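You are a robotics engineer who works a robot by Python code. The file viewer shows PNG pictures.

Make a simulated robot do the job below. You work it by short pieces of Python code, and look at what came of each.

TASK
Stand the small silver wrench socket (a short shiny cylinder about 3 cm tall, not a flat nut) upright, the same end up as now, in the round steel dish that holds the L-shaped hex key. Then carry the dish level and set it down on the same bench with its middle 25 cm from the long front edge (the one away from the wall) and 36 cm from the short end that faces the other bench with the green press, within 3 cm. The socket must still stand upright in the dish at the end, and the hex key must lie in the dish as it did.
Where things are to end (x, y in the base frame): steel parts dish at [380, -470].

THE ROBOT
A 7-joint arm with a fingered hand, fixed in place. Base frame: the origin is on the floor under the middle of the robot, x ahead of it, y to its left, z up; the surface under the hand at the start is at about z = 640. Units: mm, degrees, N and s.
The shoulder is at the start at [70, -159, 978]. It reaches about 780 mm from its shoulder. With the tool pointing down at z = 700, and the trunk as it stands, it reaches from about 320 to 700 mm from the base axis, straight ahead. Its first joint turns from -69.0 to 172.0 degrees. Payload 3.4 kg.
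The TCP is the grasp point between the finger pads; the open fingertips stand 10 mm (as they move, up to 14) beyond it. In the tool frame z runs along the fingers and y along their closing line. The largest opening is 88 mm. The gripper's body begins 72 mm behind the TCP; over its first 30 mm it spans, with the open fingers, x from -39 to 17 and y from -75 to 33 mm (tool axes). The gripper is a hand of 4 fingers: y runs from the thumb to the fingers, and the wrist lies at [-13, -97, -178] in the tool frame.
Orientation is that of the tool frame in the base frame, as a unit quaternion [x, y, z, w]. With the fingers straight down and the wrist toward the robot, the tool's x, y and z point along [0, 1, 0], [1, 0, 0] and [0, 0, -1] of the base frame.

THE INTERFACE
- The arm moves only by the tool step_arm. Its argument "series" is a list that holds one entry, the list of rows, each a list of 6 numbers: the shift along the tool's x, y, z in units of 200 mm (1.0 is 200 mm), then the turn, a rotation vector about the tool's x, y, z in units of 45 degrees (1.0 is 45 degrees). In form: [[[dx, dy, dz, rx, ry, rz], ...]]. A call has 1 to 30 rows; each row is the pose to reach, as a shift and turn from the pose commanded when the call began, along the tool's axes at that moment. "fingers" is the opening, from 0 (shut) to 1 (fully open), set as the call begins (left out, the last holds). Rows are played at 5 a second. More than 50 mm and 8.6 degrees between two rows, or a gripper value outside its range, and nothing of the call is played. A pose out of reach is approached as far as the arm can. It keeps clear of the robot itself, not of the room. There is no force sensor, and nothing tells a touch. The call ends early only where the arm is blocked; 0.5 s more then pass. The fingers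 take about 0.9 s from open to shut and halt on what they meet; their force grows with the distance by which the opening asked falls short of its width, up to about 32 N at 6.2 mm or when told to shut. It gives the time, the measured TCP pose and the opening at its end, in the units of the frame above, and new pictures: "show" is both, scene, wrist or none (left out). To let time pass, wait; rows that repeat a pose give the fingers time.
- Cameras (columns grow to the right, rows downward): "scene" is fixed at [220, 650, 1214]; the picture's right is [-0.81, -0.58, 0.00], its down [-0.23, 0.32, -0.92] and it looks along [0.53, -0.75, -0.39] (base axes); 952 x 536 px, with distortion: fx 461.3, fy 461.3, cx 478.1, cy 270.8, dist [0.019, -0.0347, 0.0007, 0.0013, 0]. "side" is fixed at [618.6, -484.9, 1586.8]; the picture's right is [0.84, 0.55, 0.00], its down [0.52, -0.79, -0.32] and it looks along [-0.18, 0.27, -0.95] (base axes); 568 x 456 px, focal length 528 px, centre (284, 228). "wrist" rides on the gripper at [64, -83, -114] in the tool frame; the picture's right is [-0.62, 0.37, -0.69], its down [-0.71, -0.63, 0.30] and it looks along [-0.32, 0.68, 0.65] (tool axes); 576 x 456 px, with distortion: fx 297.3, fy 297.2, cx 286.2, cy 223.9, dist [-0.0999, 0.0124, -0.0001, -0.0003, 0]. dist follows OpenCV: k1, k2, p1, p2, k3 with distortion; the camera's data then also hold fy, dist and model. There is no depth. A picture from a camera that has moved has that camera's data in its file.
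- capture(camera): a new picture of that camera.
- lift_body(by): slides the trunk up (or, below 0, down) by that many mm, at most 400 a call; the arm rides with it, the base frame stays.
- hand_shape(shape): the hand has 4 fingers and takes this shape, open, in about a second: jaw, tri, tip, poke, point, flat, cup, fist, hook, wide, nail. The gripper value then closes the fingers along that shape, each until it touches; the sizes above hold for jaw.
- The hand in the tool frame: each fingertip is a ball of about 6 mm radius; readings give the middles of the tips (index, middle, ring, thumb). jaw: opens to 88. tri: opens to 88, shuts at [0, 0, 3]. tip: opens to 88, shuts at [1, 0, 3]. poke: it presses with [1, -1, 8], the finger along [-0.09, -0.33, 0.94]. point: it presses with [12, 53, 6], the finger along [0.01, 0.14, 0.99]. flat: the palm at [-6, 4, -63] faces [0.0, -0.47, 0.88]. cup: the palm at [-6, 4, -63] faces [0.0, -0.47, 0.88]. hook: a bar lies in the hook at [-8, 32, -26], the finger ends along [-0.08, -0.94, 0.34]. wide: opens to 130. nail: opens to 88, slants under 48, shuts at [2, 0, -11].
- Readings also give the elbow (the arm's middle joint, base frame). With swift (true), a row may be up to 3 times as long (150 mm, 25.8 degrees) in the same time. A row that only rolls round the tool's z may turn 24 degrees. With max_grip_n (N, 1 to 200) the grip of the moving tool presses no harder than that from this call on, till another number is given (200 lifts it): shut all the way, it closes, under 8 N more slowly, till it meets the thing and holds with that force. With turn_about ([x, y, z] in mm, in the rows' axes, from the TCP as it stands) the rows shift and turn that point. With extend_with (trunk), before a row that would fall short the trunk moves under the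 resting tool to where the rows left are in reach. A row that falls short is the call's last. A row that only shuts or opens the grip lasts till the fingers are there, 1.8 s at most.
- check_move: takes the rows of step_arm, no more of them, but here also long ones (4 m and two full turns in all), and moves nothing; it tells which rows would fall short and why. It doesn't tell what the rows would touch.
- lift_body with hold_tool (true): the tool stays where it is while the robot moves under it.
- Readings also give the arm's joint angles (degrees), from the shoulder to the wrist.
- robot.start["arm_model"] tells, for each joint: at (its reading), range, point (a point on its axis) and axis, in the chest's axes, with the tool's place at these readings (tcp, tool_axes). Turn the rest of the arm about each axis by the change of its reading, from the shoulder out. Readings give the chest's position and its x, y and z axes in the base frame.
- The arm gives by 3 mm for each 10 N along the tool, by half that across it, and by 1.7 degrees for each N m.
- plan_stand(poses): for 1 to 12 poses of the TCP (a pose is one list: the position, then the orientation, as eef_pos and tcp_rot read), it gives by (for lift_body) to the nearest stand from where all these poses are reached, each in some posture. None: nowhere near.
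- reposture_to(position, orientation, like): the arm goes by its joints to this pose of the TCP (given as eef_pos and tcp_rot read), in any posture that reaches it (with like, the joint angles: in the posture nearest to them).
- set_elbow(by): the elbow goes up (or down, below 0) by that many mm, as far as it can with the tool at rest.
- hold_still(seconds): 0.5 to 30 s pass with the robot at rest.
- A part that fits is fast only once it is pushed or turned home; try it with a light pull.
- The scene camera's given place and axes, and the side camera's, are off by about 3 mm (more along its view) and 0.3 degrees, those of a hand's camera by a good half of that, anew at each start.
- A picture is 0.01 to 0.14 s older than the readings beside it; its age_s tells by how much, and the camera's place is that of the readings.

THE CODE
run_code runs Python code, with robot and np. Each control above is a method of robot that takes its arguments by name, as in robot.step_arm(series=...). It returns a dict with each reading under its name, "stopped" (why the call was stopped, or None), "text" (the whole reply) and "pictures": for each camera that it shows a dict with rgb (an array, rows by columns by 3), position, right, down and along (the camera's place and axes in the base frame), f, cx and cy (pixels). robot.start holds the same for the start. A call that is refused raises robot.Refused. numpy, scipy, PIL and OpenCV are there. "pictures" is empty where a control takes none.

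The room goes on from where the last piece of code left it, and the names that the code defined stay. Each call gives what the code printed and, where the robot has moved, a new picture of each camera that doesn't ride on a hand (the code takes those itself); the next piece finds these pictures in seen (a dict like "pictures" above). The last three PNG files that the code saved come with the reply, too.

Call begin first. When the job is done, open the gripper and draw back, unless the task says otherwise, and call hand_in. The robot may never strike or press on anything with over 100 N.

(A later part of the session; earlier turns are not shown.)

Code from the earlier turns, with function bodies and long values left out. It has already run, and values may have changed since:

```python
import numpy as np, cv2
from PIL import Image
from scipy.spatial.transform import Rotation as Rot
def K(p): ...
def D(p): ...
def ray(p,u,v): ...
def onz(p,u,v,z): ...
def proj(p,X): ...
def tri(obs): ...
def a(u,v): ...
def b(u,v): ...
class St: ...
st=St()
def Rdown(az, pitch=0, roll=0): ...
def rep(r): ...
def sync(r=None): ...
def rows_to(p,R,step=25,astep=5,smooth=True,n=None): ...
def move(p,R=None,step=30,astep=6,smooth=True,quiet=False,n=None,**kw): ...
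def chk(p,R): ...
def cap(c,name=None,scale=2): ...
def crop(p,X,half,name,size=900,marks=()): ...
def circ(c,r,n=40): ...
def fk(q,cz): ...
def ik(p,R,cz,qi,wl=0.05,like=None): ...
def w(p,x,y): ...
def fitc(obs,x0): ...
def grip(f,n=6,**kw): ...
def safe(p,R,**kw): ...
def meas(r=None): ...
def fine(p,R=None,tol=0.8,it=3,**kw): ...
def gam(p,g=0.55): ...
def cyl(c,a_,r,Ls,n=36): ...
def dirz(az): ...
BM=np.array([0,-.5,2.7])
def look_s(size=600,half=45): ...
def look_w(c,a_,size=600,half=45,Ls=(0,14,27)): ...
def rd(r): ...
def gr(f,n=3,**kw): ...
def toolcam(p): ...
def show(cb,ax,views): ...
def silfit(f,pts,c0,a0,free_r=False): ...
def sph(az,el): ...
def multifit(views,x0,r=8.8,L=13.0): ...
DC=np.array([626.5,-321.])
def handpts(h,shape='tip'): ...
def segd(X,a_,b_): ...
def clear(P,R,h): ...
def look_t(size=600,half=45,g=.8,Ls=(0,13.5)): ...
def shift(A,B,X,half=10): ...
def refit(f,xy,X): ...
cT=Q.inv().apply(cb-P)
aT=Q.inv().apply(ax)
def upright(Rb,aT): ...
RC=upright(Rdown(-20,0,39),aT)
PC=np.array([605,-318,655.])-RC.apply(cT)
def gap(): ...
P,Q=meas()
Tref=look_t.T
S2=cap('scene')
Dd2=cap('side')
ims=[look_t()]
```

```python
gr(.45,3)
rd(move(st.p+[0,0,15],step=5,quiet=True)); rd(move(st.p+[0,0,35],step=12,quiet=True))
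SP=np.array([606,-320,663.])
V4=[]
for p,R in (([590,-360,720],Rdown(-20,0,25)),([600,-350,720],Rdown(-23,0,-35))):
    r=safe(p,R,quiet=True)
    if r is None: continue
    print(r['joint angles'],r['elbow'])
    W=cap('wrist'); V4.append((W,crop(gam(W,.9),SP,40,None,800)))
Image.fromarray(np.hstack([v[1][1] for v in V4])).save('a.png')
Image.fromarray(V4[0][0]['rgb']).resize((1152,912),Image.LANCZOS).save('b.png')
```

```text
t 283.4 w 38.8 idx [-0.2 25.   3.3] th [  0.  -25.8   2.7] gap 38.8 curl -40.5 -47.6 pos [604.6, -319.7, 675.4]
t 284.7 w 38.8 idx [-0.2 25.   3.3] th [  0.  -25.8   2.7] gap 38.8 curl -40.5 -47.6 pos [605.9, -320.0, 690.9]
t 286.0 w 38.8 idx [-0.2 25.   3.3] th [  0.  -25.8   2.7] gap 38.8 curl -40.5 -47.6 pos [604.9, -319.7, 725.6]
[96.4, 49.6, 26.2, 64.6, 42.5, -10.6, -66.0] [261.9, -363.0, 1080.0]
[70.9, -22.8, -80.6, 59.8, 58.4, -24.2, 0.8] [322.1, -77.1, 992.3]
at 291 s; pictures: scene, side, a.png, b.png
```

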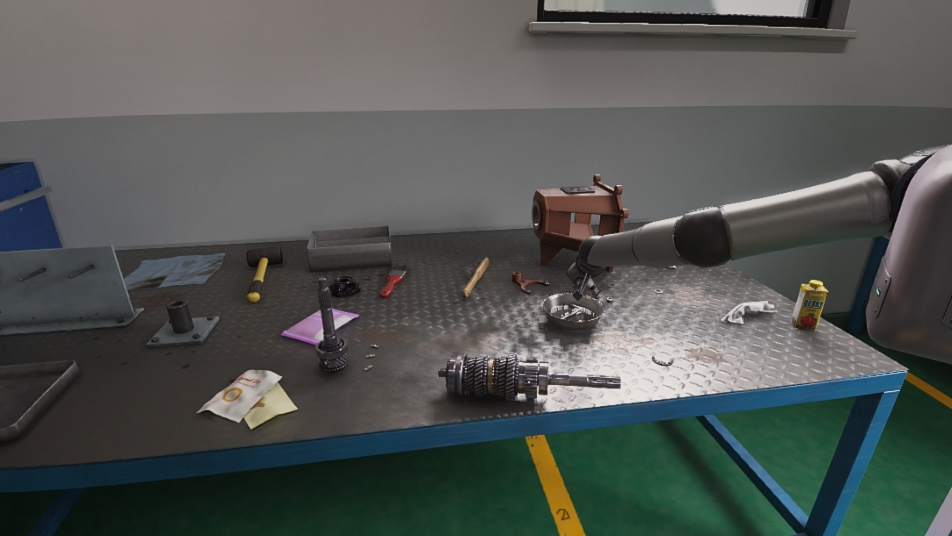

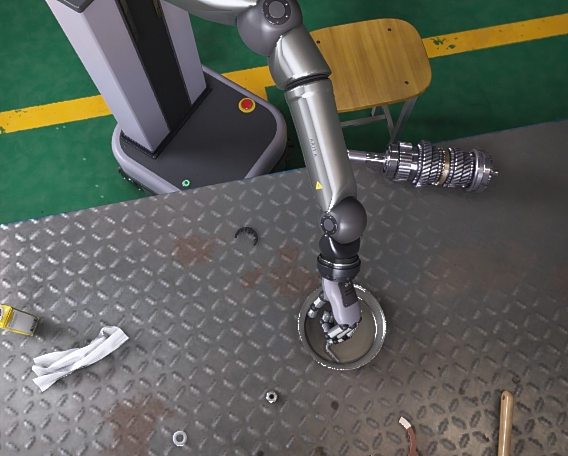

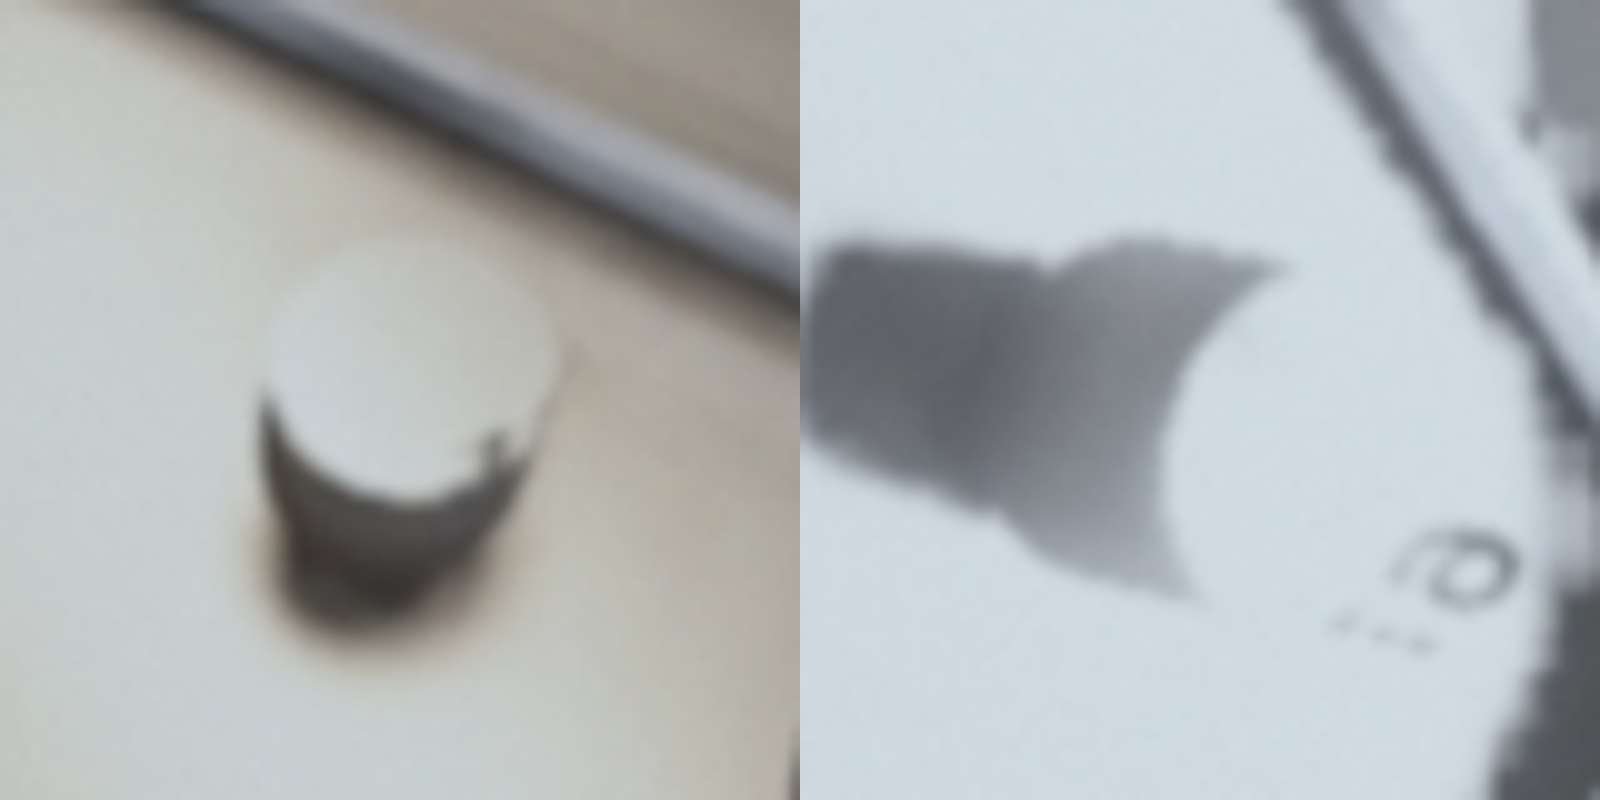

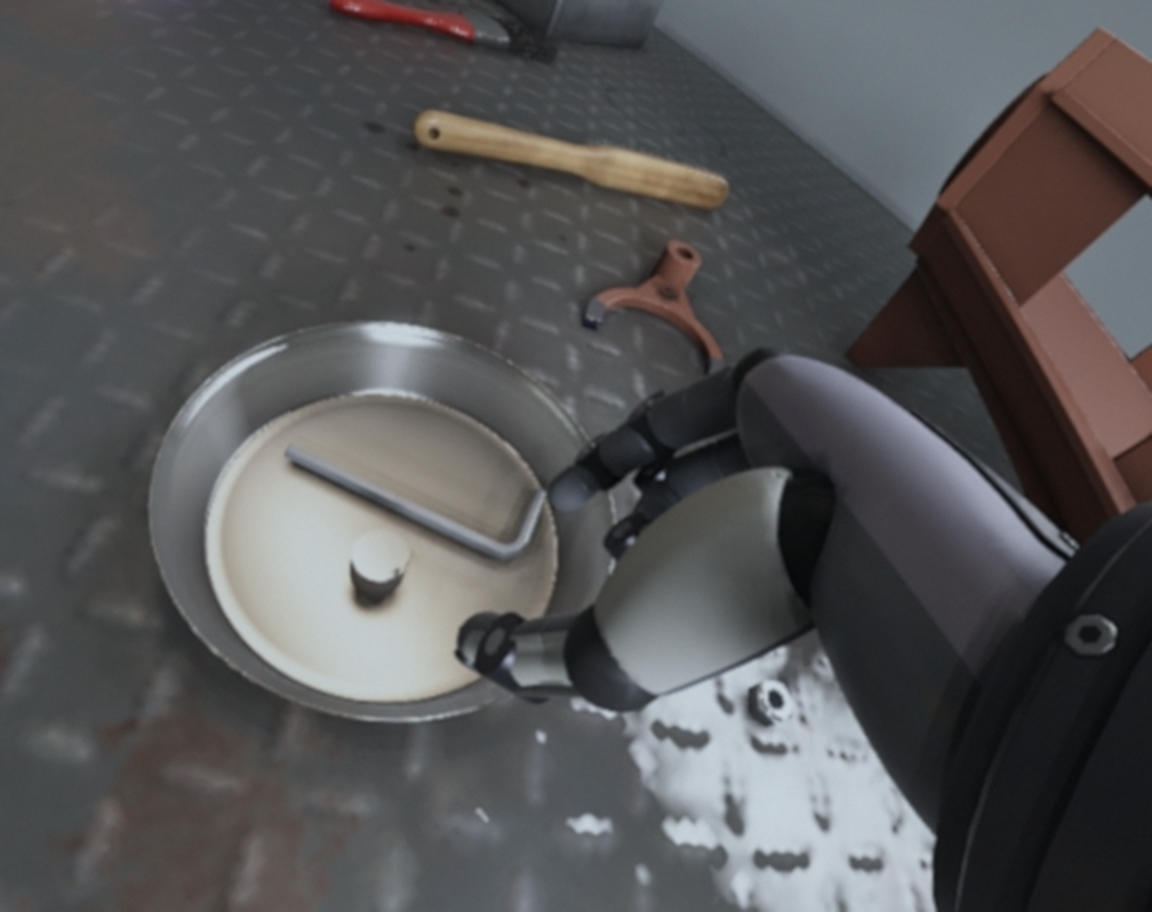

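```python
print('socket face',tri([V4[0][1][0](412,368),V4[1][1][0](1275-800,440)]))
def gpose(C,az,pitch=-48,zg=663,rg=66.8):
    R=Rdown(az,pitch,0); G=np.r_[np.array(C[:2])-rg*dirz(az)[:2],zg]
    return G-R.apply(BM),R
TG=np.array([380,-470.])
for cz in (980,1080):
  for az in (0,-15,-30):
    qi=np.array([70,70,40,90,20,50,-90.])
    for t in (0,.5,1):
        P,R=gpose(DC*(1-t)+TG*t,az); q,e,m,el=ik(P,R,cz,qi); qi=q
        print(cz,az,t,P,q,'err %.1f marg %.0f'%(e,m),el, 'wrist',P+R.apply([-13,-97,-178]))
```

```text
socket face (array([ 605.3, -319.9,  668.7]), [np.float64(0.4), np.float64(0.4)])
980 0 0 [ 558.  -321.   665.2] [ 76.9  68.4  52.6  93.6 -58.9  51.5 -26.6] err 0.0 marg 50 [ 186.4 -409.9  935.6] wrist [ 360.8 -334.   712.2]
980 0 0.5 [ 434.8 -395.5  665.2] [ 82.6  91.2  40.2 102.3 -82.1  52.9 -14.5] err 0.0 marg 42 [  79.  -438.3  957.3] wrist [ 237.6 -408.5  712.2]
980 0 1 [ 311.5 -470.   665.2] [ 55.3 102.7  52.7  96.6 -99.2  66.8   3.9] err 0.0 marg 44 [  27.2 -436.1  988.7] wrist [ 114.3 -483.   712.2]
980 -15 0 [ 560.4 -303.3  665.2] [ 68.1  63.8  64.6  99.2 -37.9  65.2 -45.9] err 0.0 marg 45 [ 200.9 -397.8  914.5] wrist [ 366.5 -264.8  712.2]
980 -15 0.5 [ 437.1 -377.8  665.2] [ 70.6  86.2  50.9 112.  -56.4  66.2 -35.1] err 0.0 marg 32 [ 101.5 -435.9  950.2] wrist [ 243.3 -339.3  712.2]
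980 -15 1 [ 313.9 -452.3  665.2] [ 70.3 106.6  41.1 110.3 -81.1  64.3 -16.6] err 0.0 marg 34 [   3.8 -431.7  981.1] wrist [ 120.  -413.8  712.2]
980 -30 0 [ 567.2 -286.8  665.2] [ 60.   54.9  77.1  97.5 -25.6  80.9 -56.9] err 0.0 marg 34 [ 225.  -371.3  883.3] wrist [ 389.9 -199.4  712.2]
980 -30 0.5 [ 444.  -361.3  665.2] [ 52.6  78.2  72.1 115.7 -38.9  82.6 -47.8] err 0.0 marg 28 [ 130.7 -426.5  922.6] wrist [ 266.7 -273.9  712.2]
980 -30 1 [ 320.7 -435.8  665.2] [ 92.7 108.7  23.7 119.7 -63.3  69.8 -37.5] err 0.0 marg 24 [  -8.4 -426.9  950.7] wrist [ 143.4 -348.4  712.2]
1080 0 0 [ 558.  -321.   665.2] [ 56.9  53.3  59.3  70.  -64.2  58.2 -14.2] err 0.0 marg 57 [ 218.1 -367.8  966.4] wrist [ 360.8 -334.   712.2]
1080 0 0.5 [ 434.8 -395.5  665.2] [ 44.8  70.9  63.2  79.7 -78.6  66.9  -7.3] err 0.0 marg 48 [ 141.6 -414.3  989.6] wrist [ 237.6 -408.5  712.2]
1080 0 1 [ 311.5 -470.   665.2] [ 22.   78.2  71.3  73.4 -87.1  81.    5.5] err 0.0 marg 34 [  92.2 -426.6  999.6] wrist [ 114.3 -483.   712.2]
1080 -15 0 [ 560.4 -303.3  665.2] [ 52.4  50.1  68.8  76.3 -45.3  66.  -33.5] err 0.0 marg 49 [ 221.4 -355.8  950.4] wrist [ 366.5 -264.8  712.2]
1080 -15 0.5 [ 437.1 -377.8  665.2] [ 39.2  69.1  72.2  89.8 -59.7  72.2 -25.4] err 0.0 marg 43 [ 141.6 -410.   978.2] wrist [ 243.3 -339.3  712.2]
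1080 -15 1 [ 313.9 -452.3  665.2] [ 21.6  79.2  73.9  88.1 -70.5  82.1  -9.6] err 0.0 marg 33 [  91.2 -428.  1004. ] wrist [ 120.  -413.8  712.2]
1080 -30 0 [ 567.2 -286.8  665.2] [ 49.   42.2  77.1  74.4 -31.6  77.  -45. ] err 0.0 marg 38 [ 235.6 -325.5  927.4] wrist [ 389.9 -199.4  712.2]
1080 -30 0.5 [ 444.  -361.3  665.2] [ 34.1  63.2  82.3  93.5 -44.6  82.1 -38.6] err 0.0 marg 33 [ 151.1 -395.2  953. ] wrist [ 266.7 -273.9  712.2]
1080 -30 1 [ 320.7 -435.8  665.2] [ 19.4  76.6  80.6  97.3 -54.5  87.7 -22.4] err 0.0 marg 27 [  95.7 -423.8  991.8] wrist [ 143.4 -348.4  712.2]
at 291 s; pictures: none, as the robot has not moved
```

```python
r=robot.lift_body(by=100); rep(r); sync()
r=robot.hand_shape(shape='tri'); gr(.22,2,max_grip_n=5)
AZ=-15; PG,RG_=gpose(DC,AZ); cz=st.last['chest position'][2]
Pup=PG+[-20,5,175]
q,e,m,el=ik(Pup,RG_,cz,np.array([60,60,65,85,-40,65,-40.]),like=np.array([60,60,65,85,-40,65,-40.])); print(q,e,m,el)
r=robot.reposture_to(position=list(Pup),orientation=list(RG_.as_quat()),like=list(q)); rep(r); st.p=Pup; st.R=RG_
r=robot.lift_body(by=1075-r['chest position'][2]); rep(r); sync(); 
safe(PG+[-20,5,55],RG_)
Wg=cap('wrist','a.png')
```

```text
t 292.9 pos [600.5, -349.0, 819.7] rot [0.795, 0.527, -0.248, 0.167] w 38.8 stop None 
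  J [71.1, -22.7, -80.0, 59.6, 57.6, -24.0, 1.2] elb [323.4, -77.8, 1091.0] chest 1182.5 
  tips [[-0.2, 25.0, 3.3], [-7.6, -2.9, -40.5], [-20.9, -5.4, -47.6], [0.0, -25.8, 2.7]]
t 295.9 w 19.6 idx [ 6.1 15.1  2.3] th [ -0.2 -16.    1.9] gap 19.1 curl 3.2 -46.7 pos [600.4, -349.7, 818.7]
[ 62.2  62.6  65.8  98.2 -41.3  68.6 -43.7] 0.0014177764640146107 45.76509662275994 [ 198.3 -394.6 1101.4]
t 300.4 pos [540.0, -299.1, 841.0] rot [0.724, 0.557, 0.249, 0.322] w 19.0 stop None 
  J [65.5, 61.6, 61.0, 98.2, -40.5, 69.9, -42.2] elb [206.3, -393.9, 1109.4] chest 1185.9 
  tips [[6.9, 16.5, 4.2], [-7.2, 15.1, 3.2], [-21.3, -5.6, -46.7], [0.8, -16.8, 1.7]]
t 302.3 pos [540.5, -296.5, 730.9] rot [0.725, 0.557, 0.248, 0.321] w 19.0 stop None 
  J [65.1, 61.9, 61.8, 98.6, -40.4, 69.9, -42.7] elb [206.1, -394.5, 998.0] chest 1074.2 
  tips [[6.9, 16.5, 4.2], [-7.2, 15.1, 3.2], [-21.3, -5.6, -46.7], [0.8, -16.8, 1.7]]
t 303.7 pos [541.1, -301.5, 717.5] rot [0.725, 0.557, 0.248, 0.322] w 19.0 stop None 
  J [63.8, 60.1, 61.3, 95.5, -41.1, 70.0, -40.5] elb [208.6, -386.5, 989.4] chest 1074.6 
  tips [[6.9, 16.5, 4.2], [-7.2, 15.1, 3.2], [-21.3, -5.6, -46.7], [0.8, -16.8, 1.7]]
at 304 s; pictures: scene, side, a.png
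```

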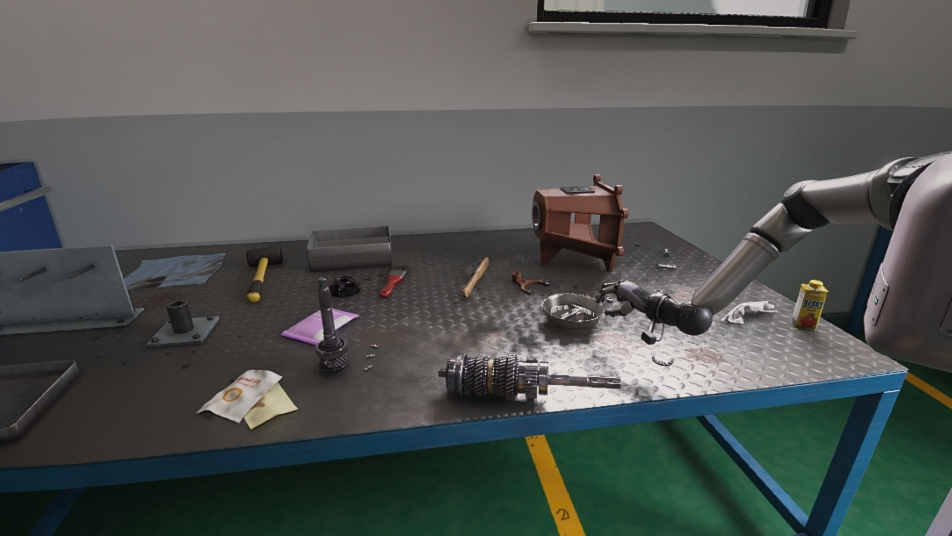

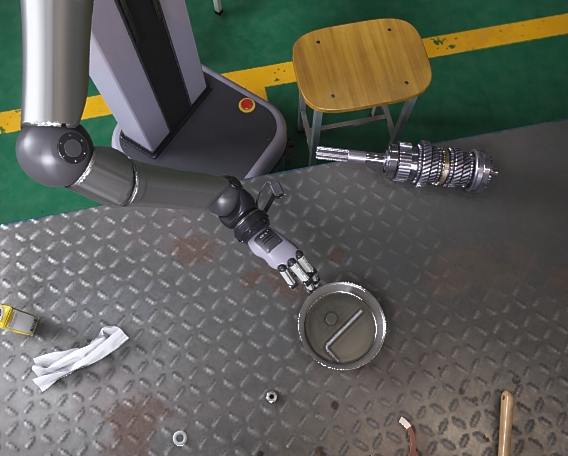

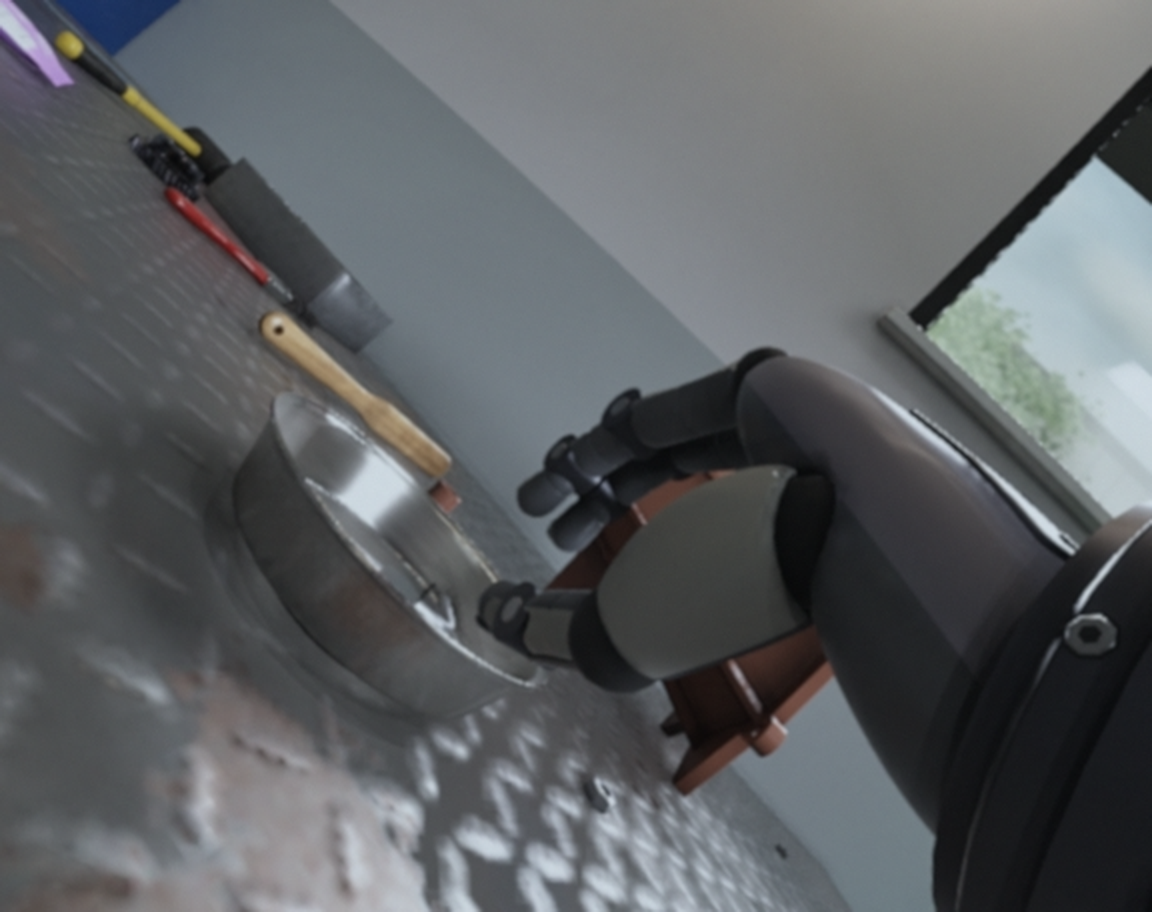

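```python
dh=dirz(AZ); upw=-np.sin(np.radians(23))*dh+np.array([0,0,np.cos(np.radians(23))])
def dishmk(C=DC,dz=0): return [circ([C[0],C[1],683+dz],75,90),circ([C[0],C[1],654+dz],63.5,90)]
def look_d(name,C=DC,dz=0,mk=True):
    W=cap('wrist'); Dd=cap('side'); S=cap('scene'); P,Q=meas(); tips=P+Q.apply(st.last['fingertips'])[[0,1,3]]
    m=dishmk(C,dz)+[tips] if mk else []
    c=np.array([C[0],C[1],668+dz])
    i1=crop(gam(W,.8),c-30*dh,120,None,900,marks=m)[1]; i2=crop(gam(Dd,.8),c-15*dh,60,None,450,marks=m)[1]; i3=crop(gam(S,.8),c-20*dh,45,None,450,marks=m)[1]
    Image.fromarray(np.hstack([i1,np.vstack([i2,i3])])).save(name); return W,Dd,S
rd(move(PG+38*upw,RG_,step=10,quiet=True))
P,Q=meas(); print('cmd',st.p,'meas-cmd',P-st.p)
rd(move(PG+24*upw,RG_,step=5,quiet=True))
P,Q=meas(); print('cmd',st.p,'meas-cmd',P-st.p)
look_d('a.png');
```

```text
t 304.8 w 19.0 idx [ 6.9 16.5  4.2] th [  0.8 -16.8   1.7] gap 21.3 curl 3.2 -46.7 pos [545.8, -301.2, 697.2]
cmd [ 546.  -299.4  700.2] meas-cmd [-0.2 -1.8 -3. ]
t 306.1 w 19.0 idx [ 6.9 16.5  4.2] th [  0.8 -16.8   1.7] gap 21.3 curl 3.2 -46.7 pos [551.9, -302.0, 686.6]
cmd [ 551.3 -300.9  687.3] meas-cmd [ 0.6 -1.1 -0.7]
at 306 s; pictures: scene, side, a.png
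```

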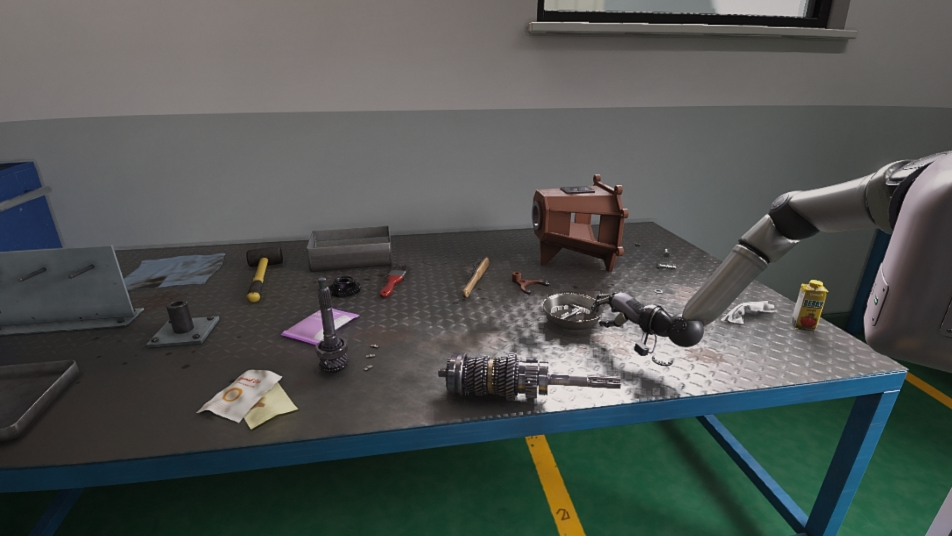

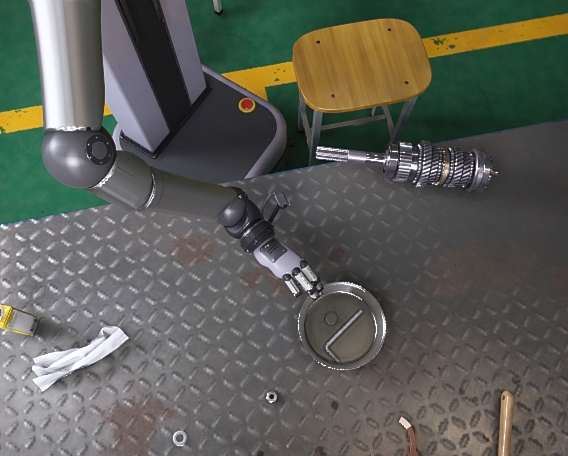

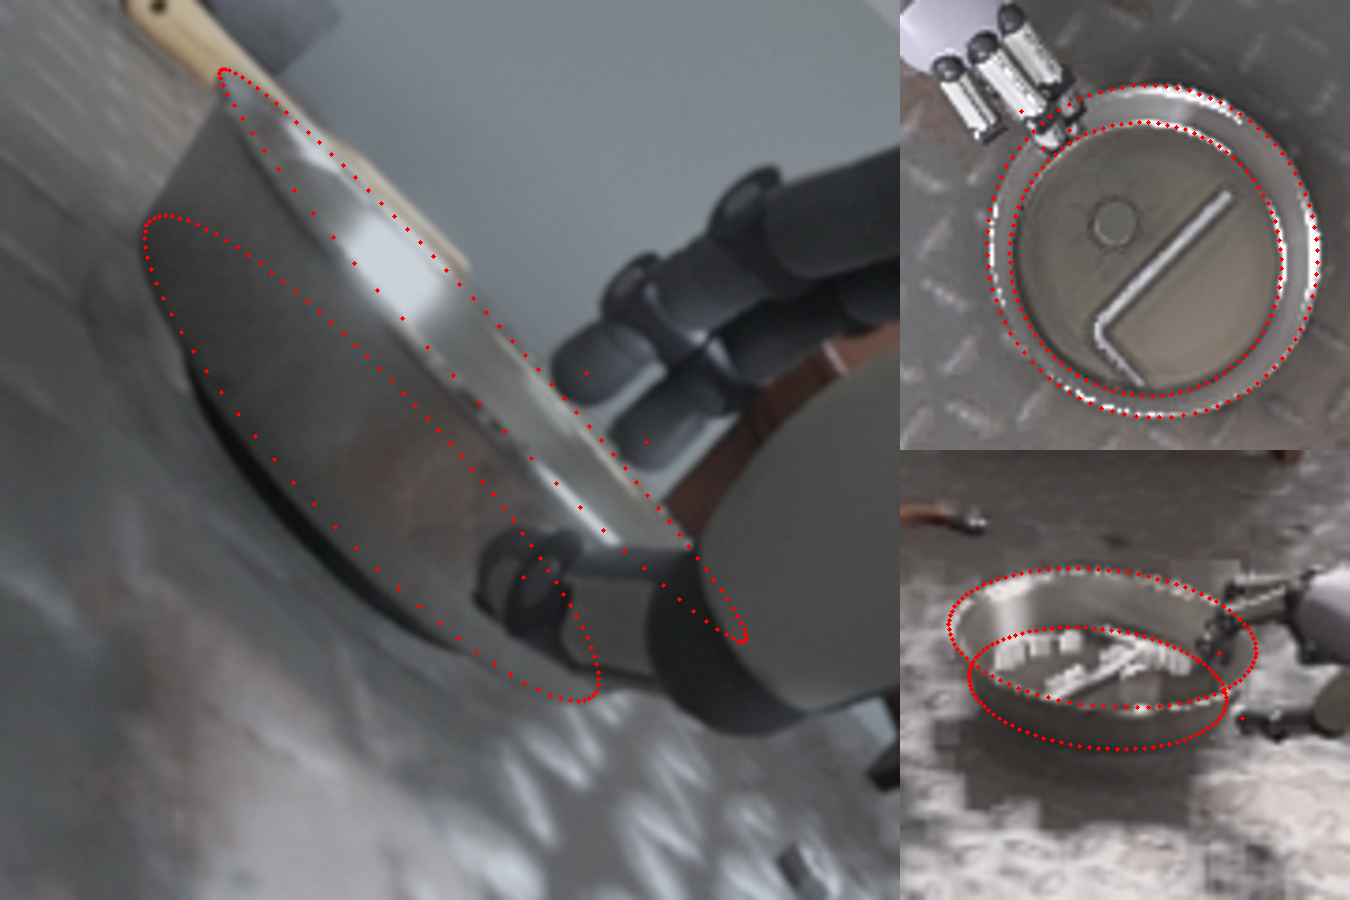

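```python
rd(move(PG+[-0.3,0.8,0]+10*upw,RG_,step=5,quiet=True))
rd(move(PG+[-0.3,0.8,0],RG_,step=4,quiet=True))
P,Q=meas(); print('cmd',st.p,'meas-cmd',P-st.p)
Wd0,Dd0,Sd0=look_d('a.png')
```

```text
t 307.4 w 19.0 idx [ 6.9 16.5  4.2] th [  0.8 -16.8   1.7] gap 21.3 curl 3.2 -46.7 pos [555.4, -302.5, 672.6]
t 308.5 w 19.0 idx [ 6.9 16.5  4.2] th [  0.8 -16.8   1.7] gap 21.3 curl 3.2 -46.7 pos [560.5, -304.7, 663.7]
cmd [ 560.1 -302.5  665.2] meas-cmd [ 0.4 -2.2 -1.5]
at 308 s; pictures: scene, side, a.png
```

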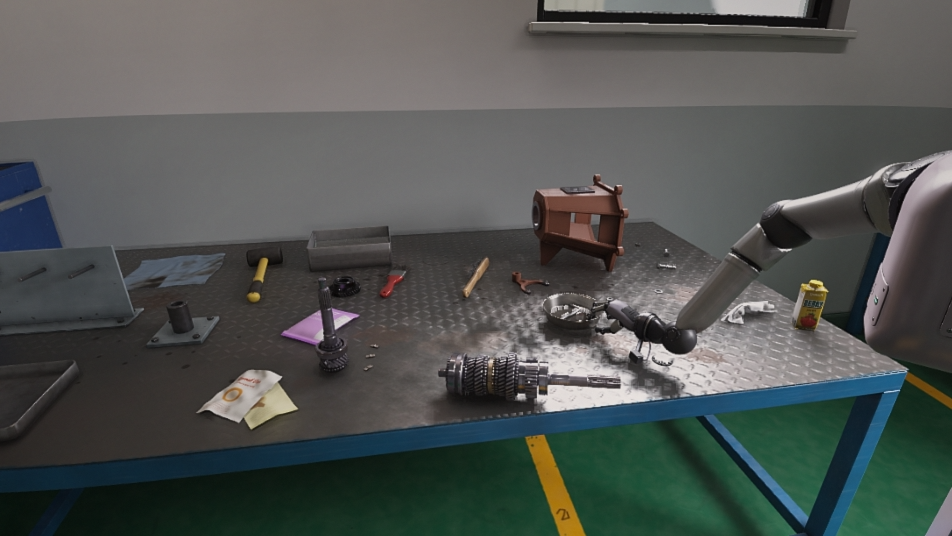

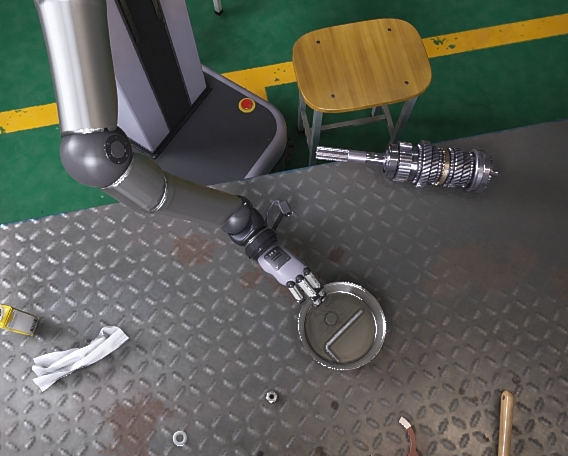

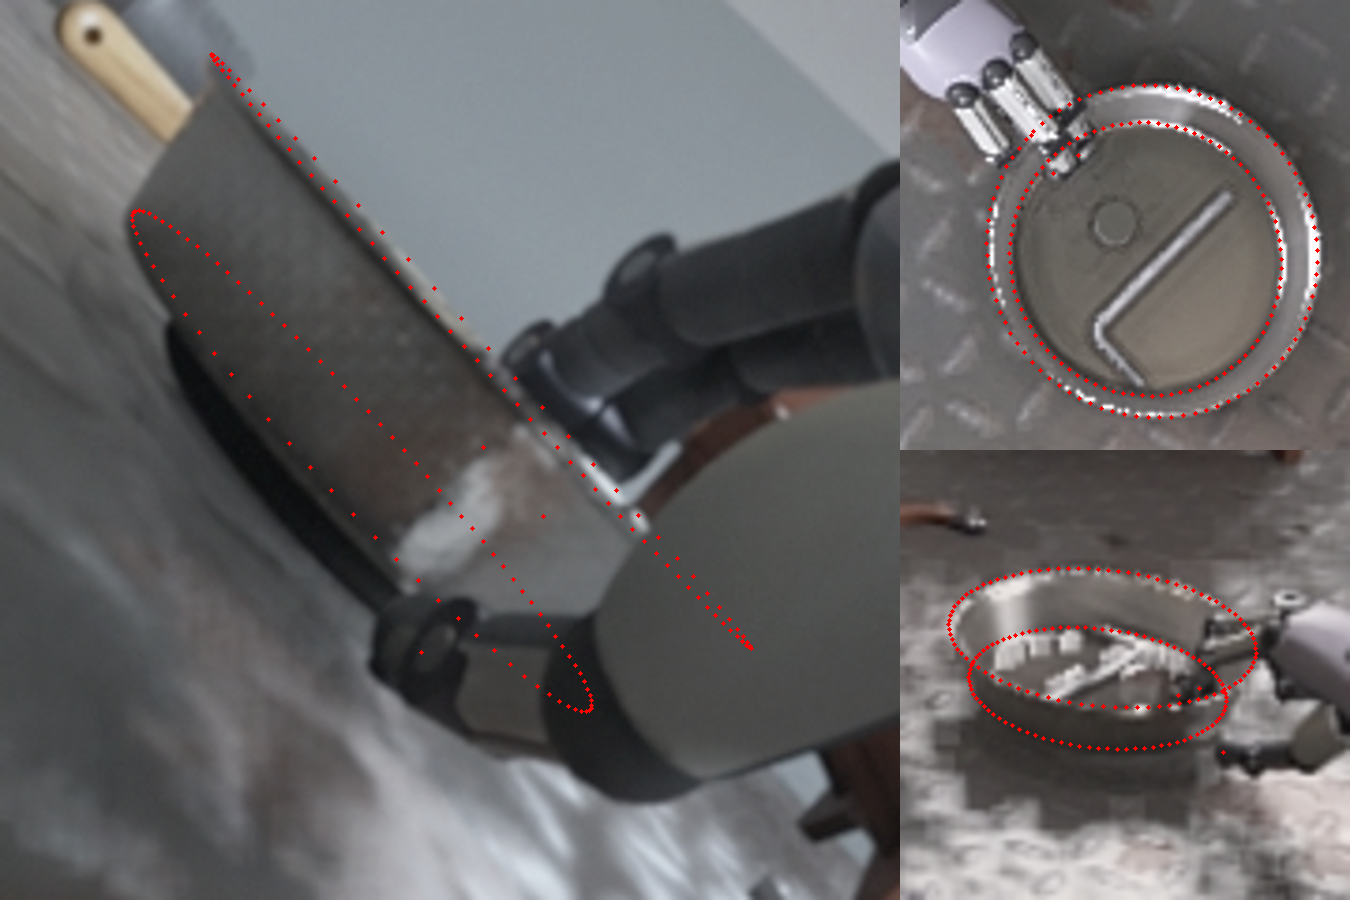

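```python
def rd(r): 
    t=np.array(r['fingertips']); print('t',r['time'],'w',r['gripper_width'],'idx',t[0],'mid',t[1],'th',t[3],'curl',t[2,2],'pos',r['eef_pos'],r['stopped'] or ''); st.last=r
gr(0,8,max_grip_n=4); rd(robot.hold_still(seconds=0.5)); look_d('a.png')
gr(0,5,max_grip_n=8); Wd1,Dd1,Sd1=look_d('b.png')
```

```text
t 310.8 w 0.7 idx [7.  7.2 3.3] mid [-6.5  6.4  4.4] th [-0.1 -7.2  2.2] curl -51.5 pos [560.3, -304.7, 664.0] 
t 311.3 w 0.7 idx [7.  7.2 3.3] mid [-6.5  6.4  4.4] th [-0.1 -7.2  2.2] curl -51.5 pos [560.3, -304.7, 664.0] 
t 312.4 w 1.3 idx [6.3 6.4 2.9] mid [-7.9  5.5  4.2] th [ 0.2 -5.7  1.7] curl -54.2 pos [560.4, -304.7, 663.8]
at 312 s; pictures: scene, side, a.png, b.png
```

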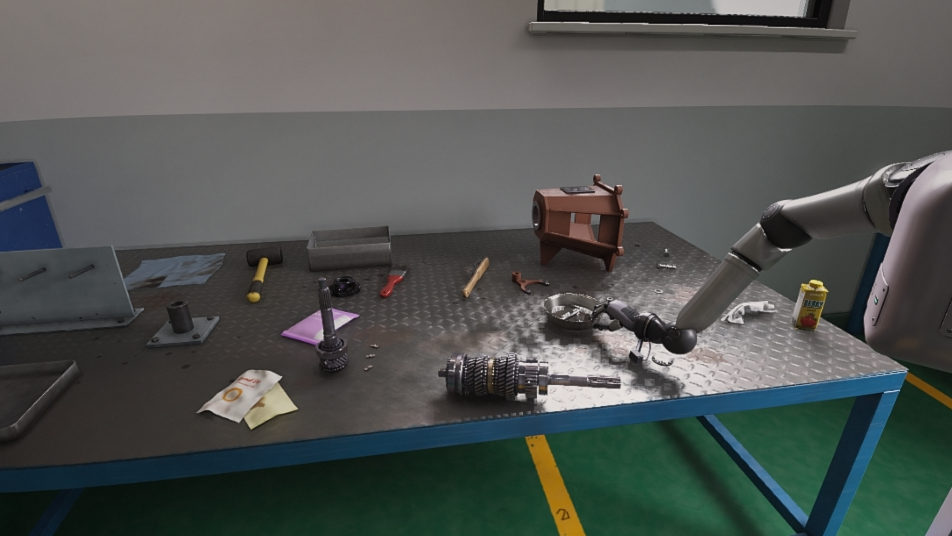

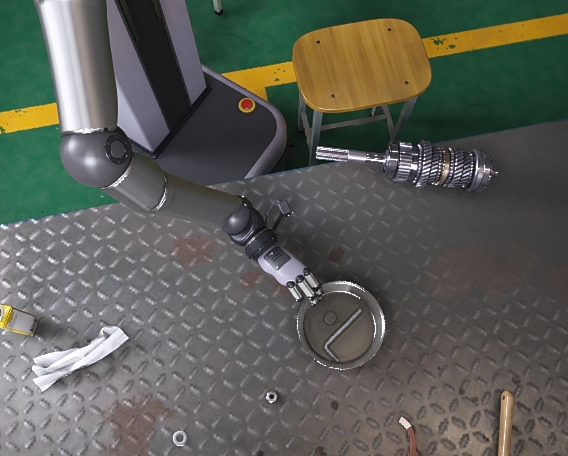

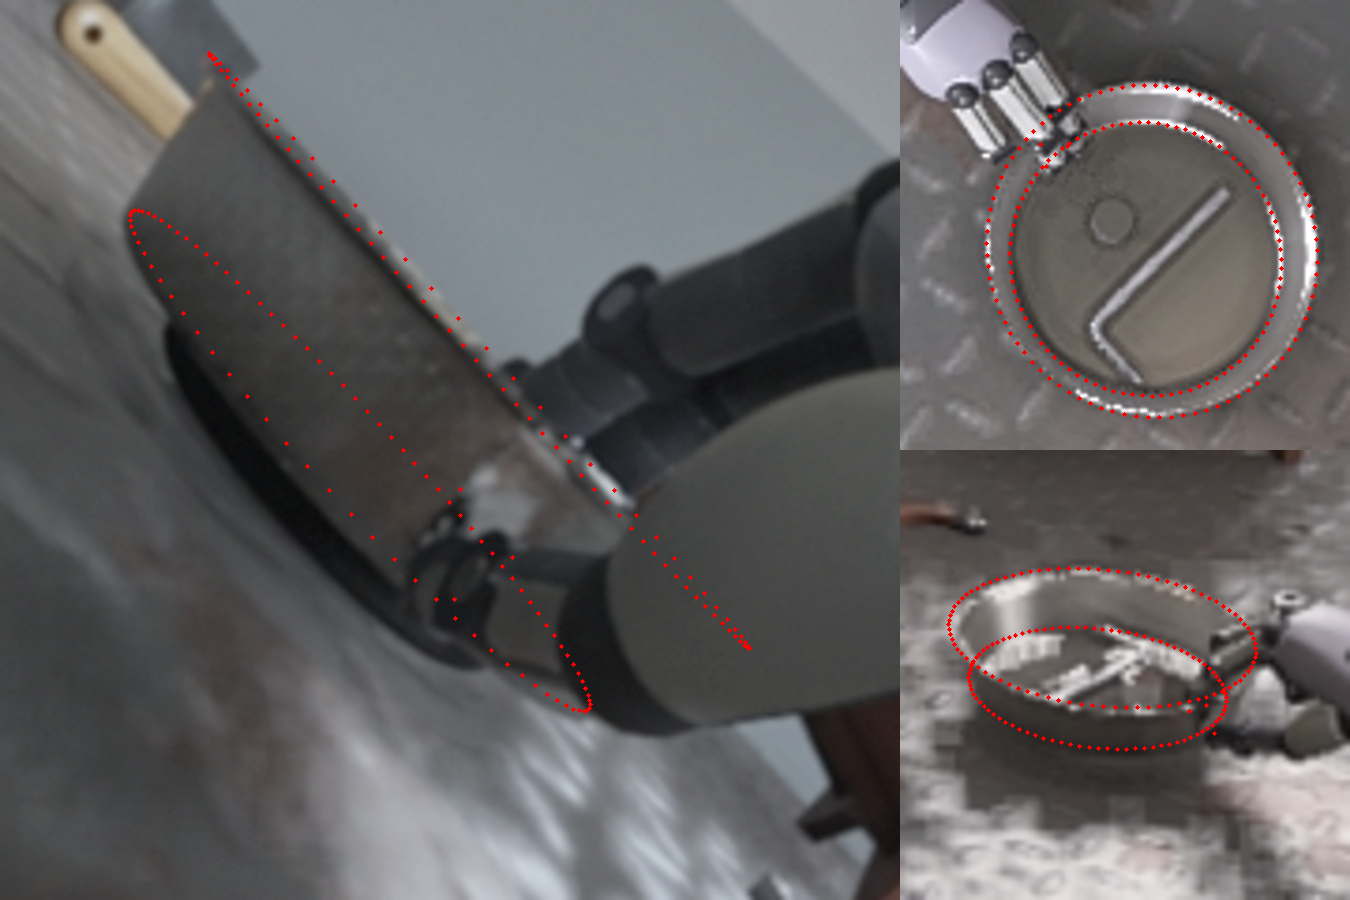

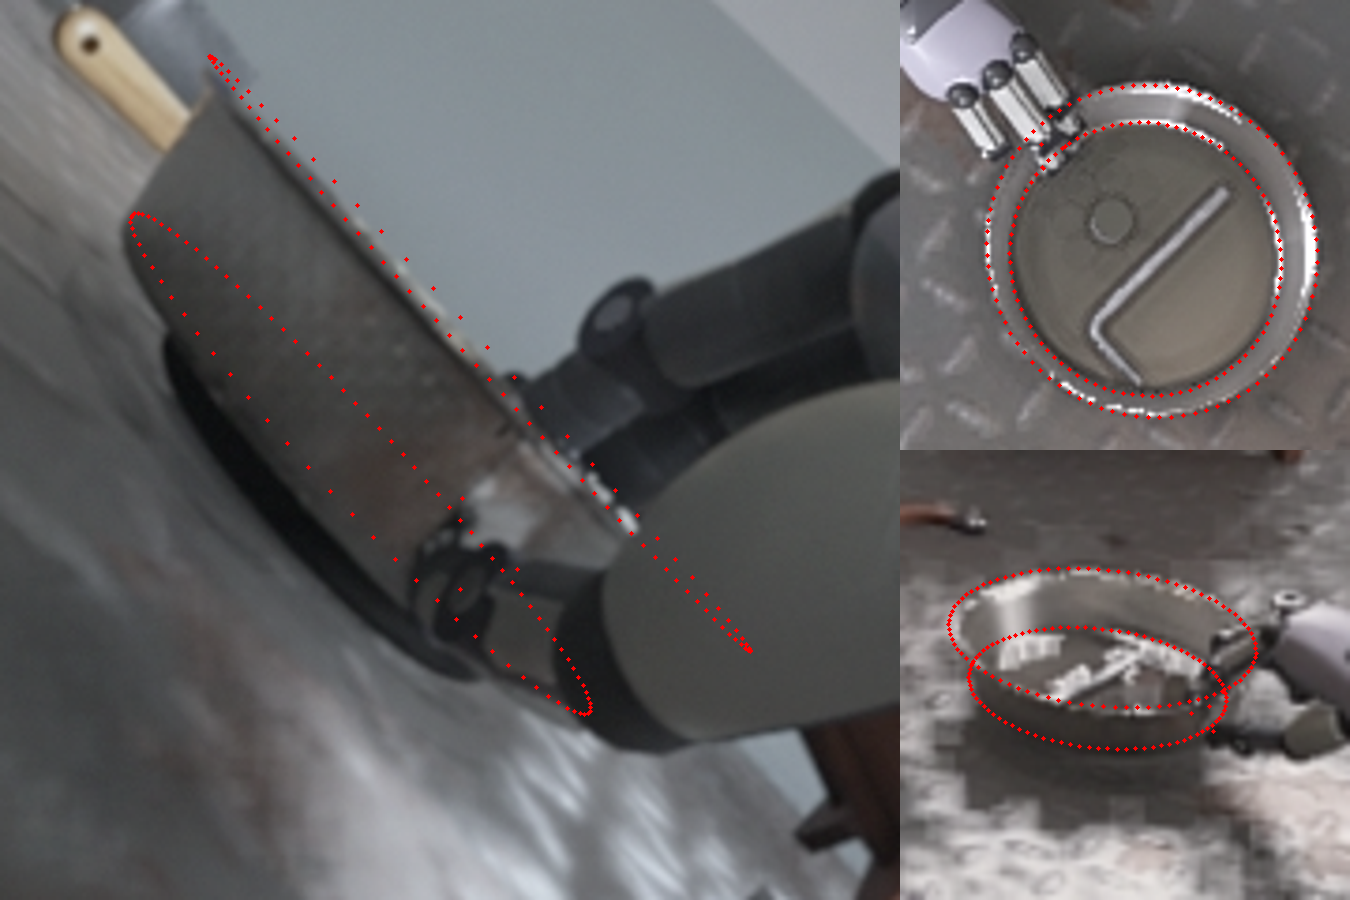

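```python
DC2=DC-2.0*dh[:2]
gr(0,4,max_grip_n=12); gr(0,4,max_grip_n=16); Wd2,Dd2,Sd2=look_d('a.png',DC2)
P_g,Q_g=meas(); cmd_g=st.p.copy()
rd(move(st.p+[0,0,4],step=1,quiet=True)); Wd3,Dd3,Sd3=look_d('b.png',DC2,4)
```

```text
t 313.3 w 1.2 idx [6.3 6.4 2.9] mid [-5.2  4.1  4.6] th [ 0.2 -5.7  1.7] curl -54.6 pos [560.4, -304.8, 663.7] 
t 314.2 w 1.1 idx [7.4 5.  3.1] mid [-5.1  4.4  3.9] th [ 0.2 -5.2  1.6] curl -54.6 pos [560.5, -304.9, 663.5] 
t 315.9 w 0.8 idx [6.4 5.6 2.2] mid [-5.1  4.4  3.9] th [-0.1 -5.9  2.2] curl -54.6 pos [560.2, -304.9, 666.1]
at 316 s; pictures: scene, side, a.png, b.png
```

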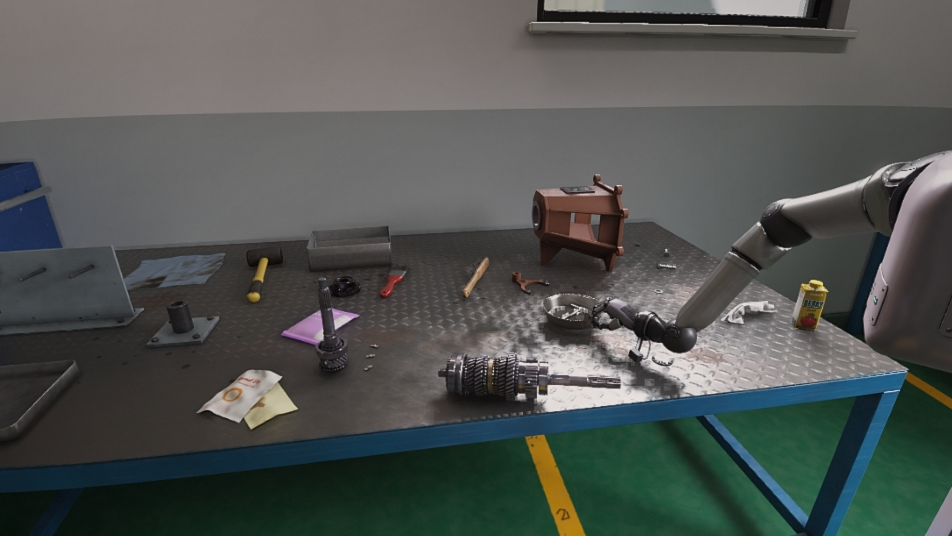

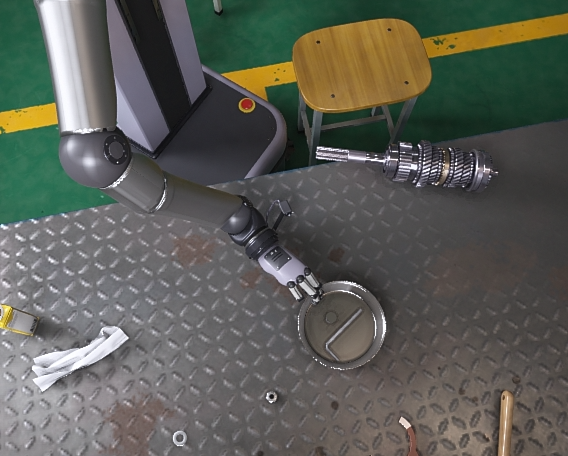

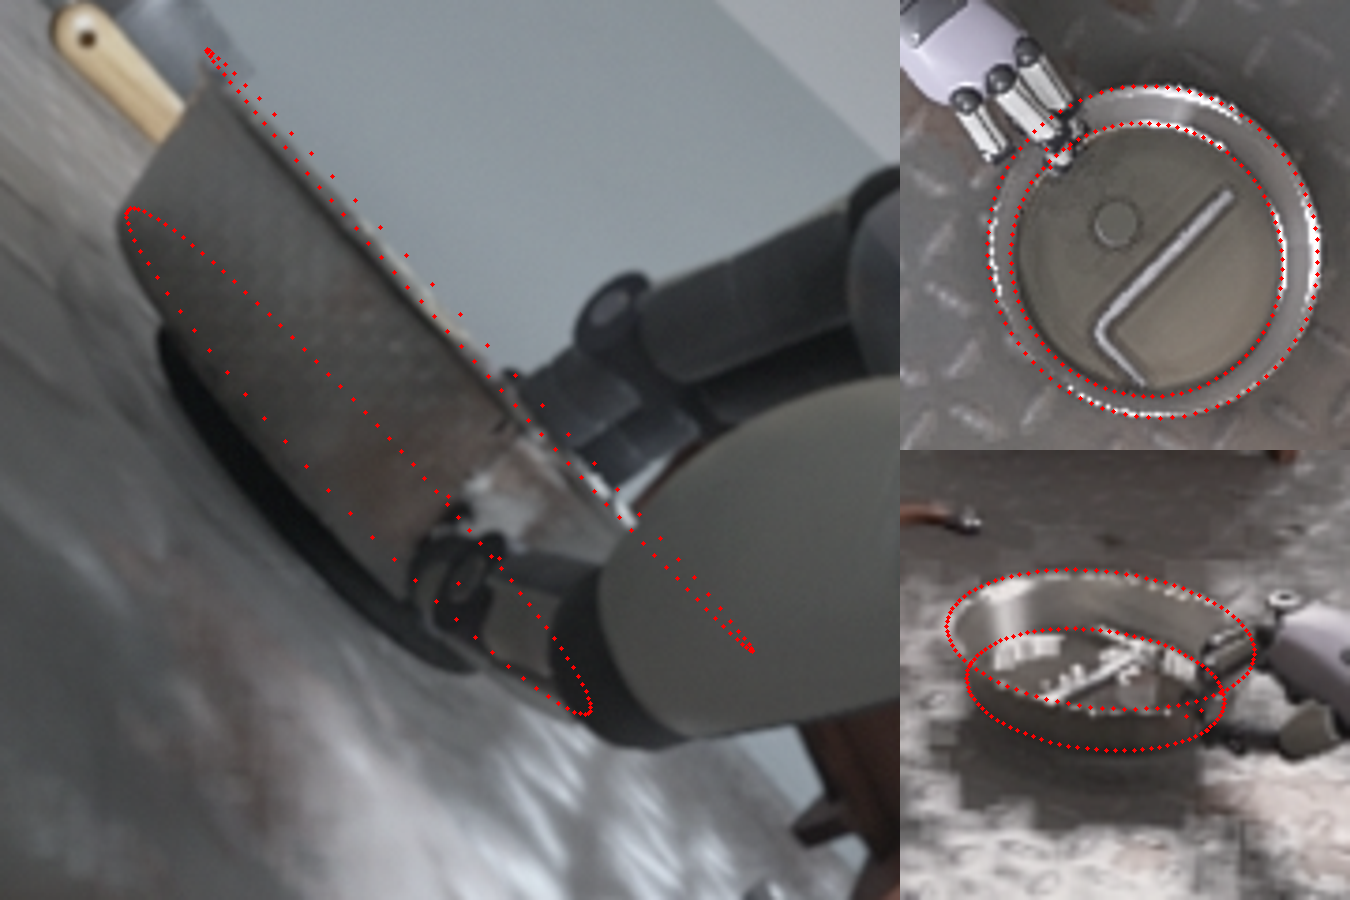

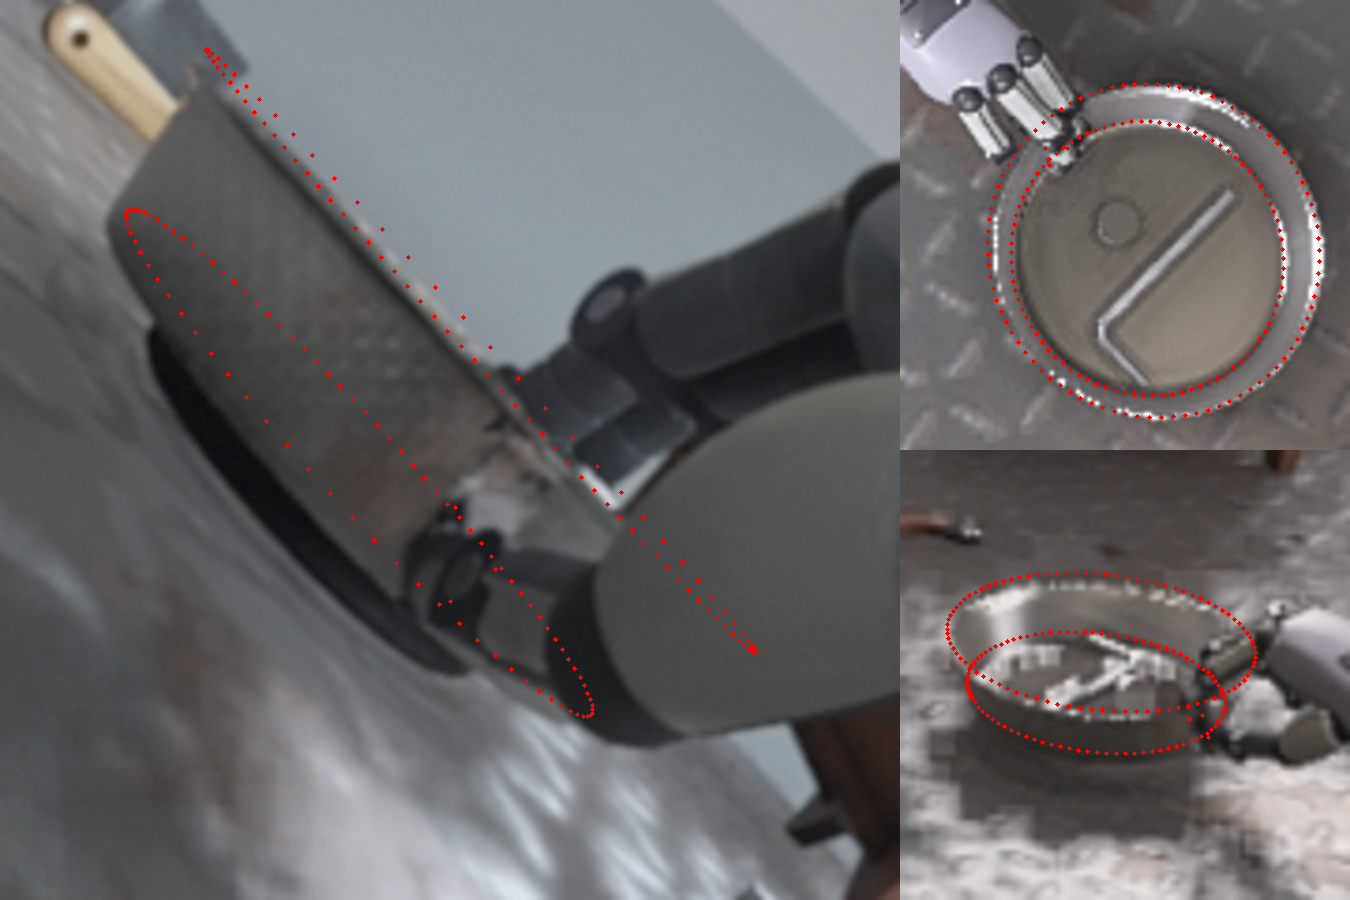

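```python
Tr=toolcam(Wd2)
# dish points in the tool frame at the grip
def toT(X): return Q_g.inv().apply(np.array(X)-P_g)
rimT=toT(circ([*DC2,681.5],75,360)); uv=proj(Tr,rimT); iL=np.argmin(uv[:,1]); XL=rimT[iL]
floT=toT(circ([*DC2,653],63.5,360)); XB=floT[np.argmin(proj(Tr,floT)[:,0])]
basT=toT(circ([*DC2,644],42,360)); XK=basT[np.argmin(proj(Tr,basT)[:,0])]
print(XL,XB,XK,proj(Tr,[XL,XB,XK]))
def edgepts(T):
    # rim top edge against the wall: strongest brightness step along the rim normal
    g=cv2.GaussianBlur(cv2.cvtColor(T['rgb'],cv2.COLOR_RGB2GRAY).astype(np.float32),(0,0),.7); return g
def tiltview(Ws,name,angs):
    ims=[]
    for W,al in zip(Ws,angs):
        T=toolcam(W); Rr=Rot.from_euler('x',al,degrees=True)
        m=[Rr.apply(X[::4]-BM)+BM for X in (rimT,floT,basT)]
        ims.append(crop(gam(T,.8),toT([*(DC2-25*dh[:2]),668]),105,None,900,marks=m)[1])
    Image.fromarray(np.hstack(ims)).save(name)
rd(move(st.p+[0,0,5],step=1.2,quiet=True)); Wd4,Dd4,Sd4=look_d('b.png',DC2,7)
tiltview([Wd2,Wd4],'a.png',[0,3])
```

```text
[76.3 54.1 33. ] [64.3 30.6 49.4] [43.3 27.9 59.8] [[193.6 144.4]
 [172.6 188.7]
 [186.1 220.5]]
t 318.3 w 0.1 idx [6.9 6.1 3.1] mid [-5.1  4.4  3.9] th [ 1.  -6.6  2.8] curl -54.6 pos [560.6, -304.7, 671.5]
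at 318 s; pictures: scene, side, b.png, a.png
```

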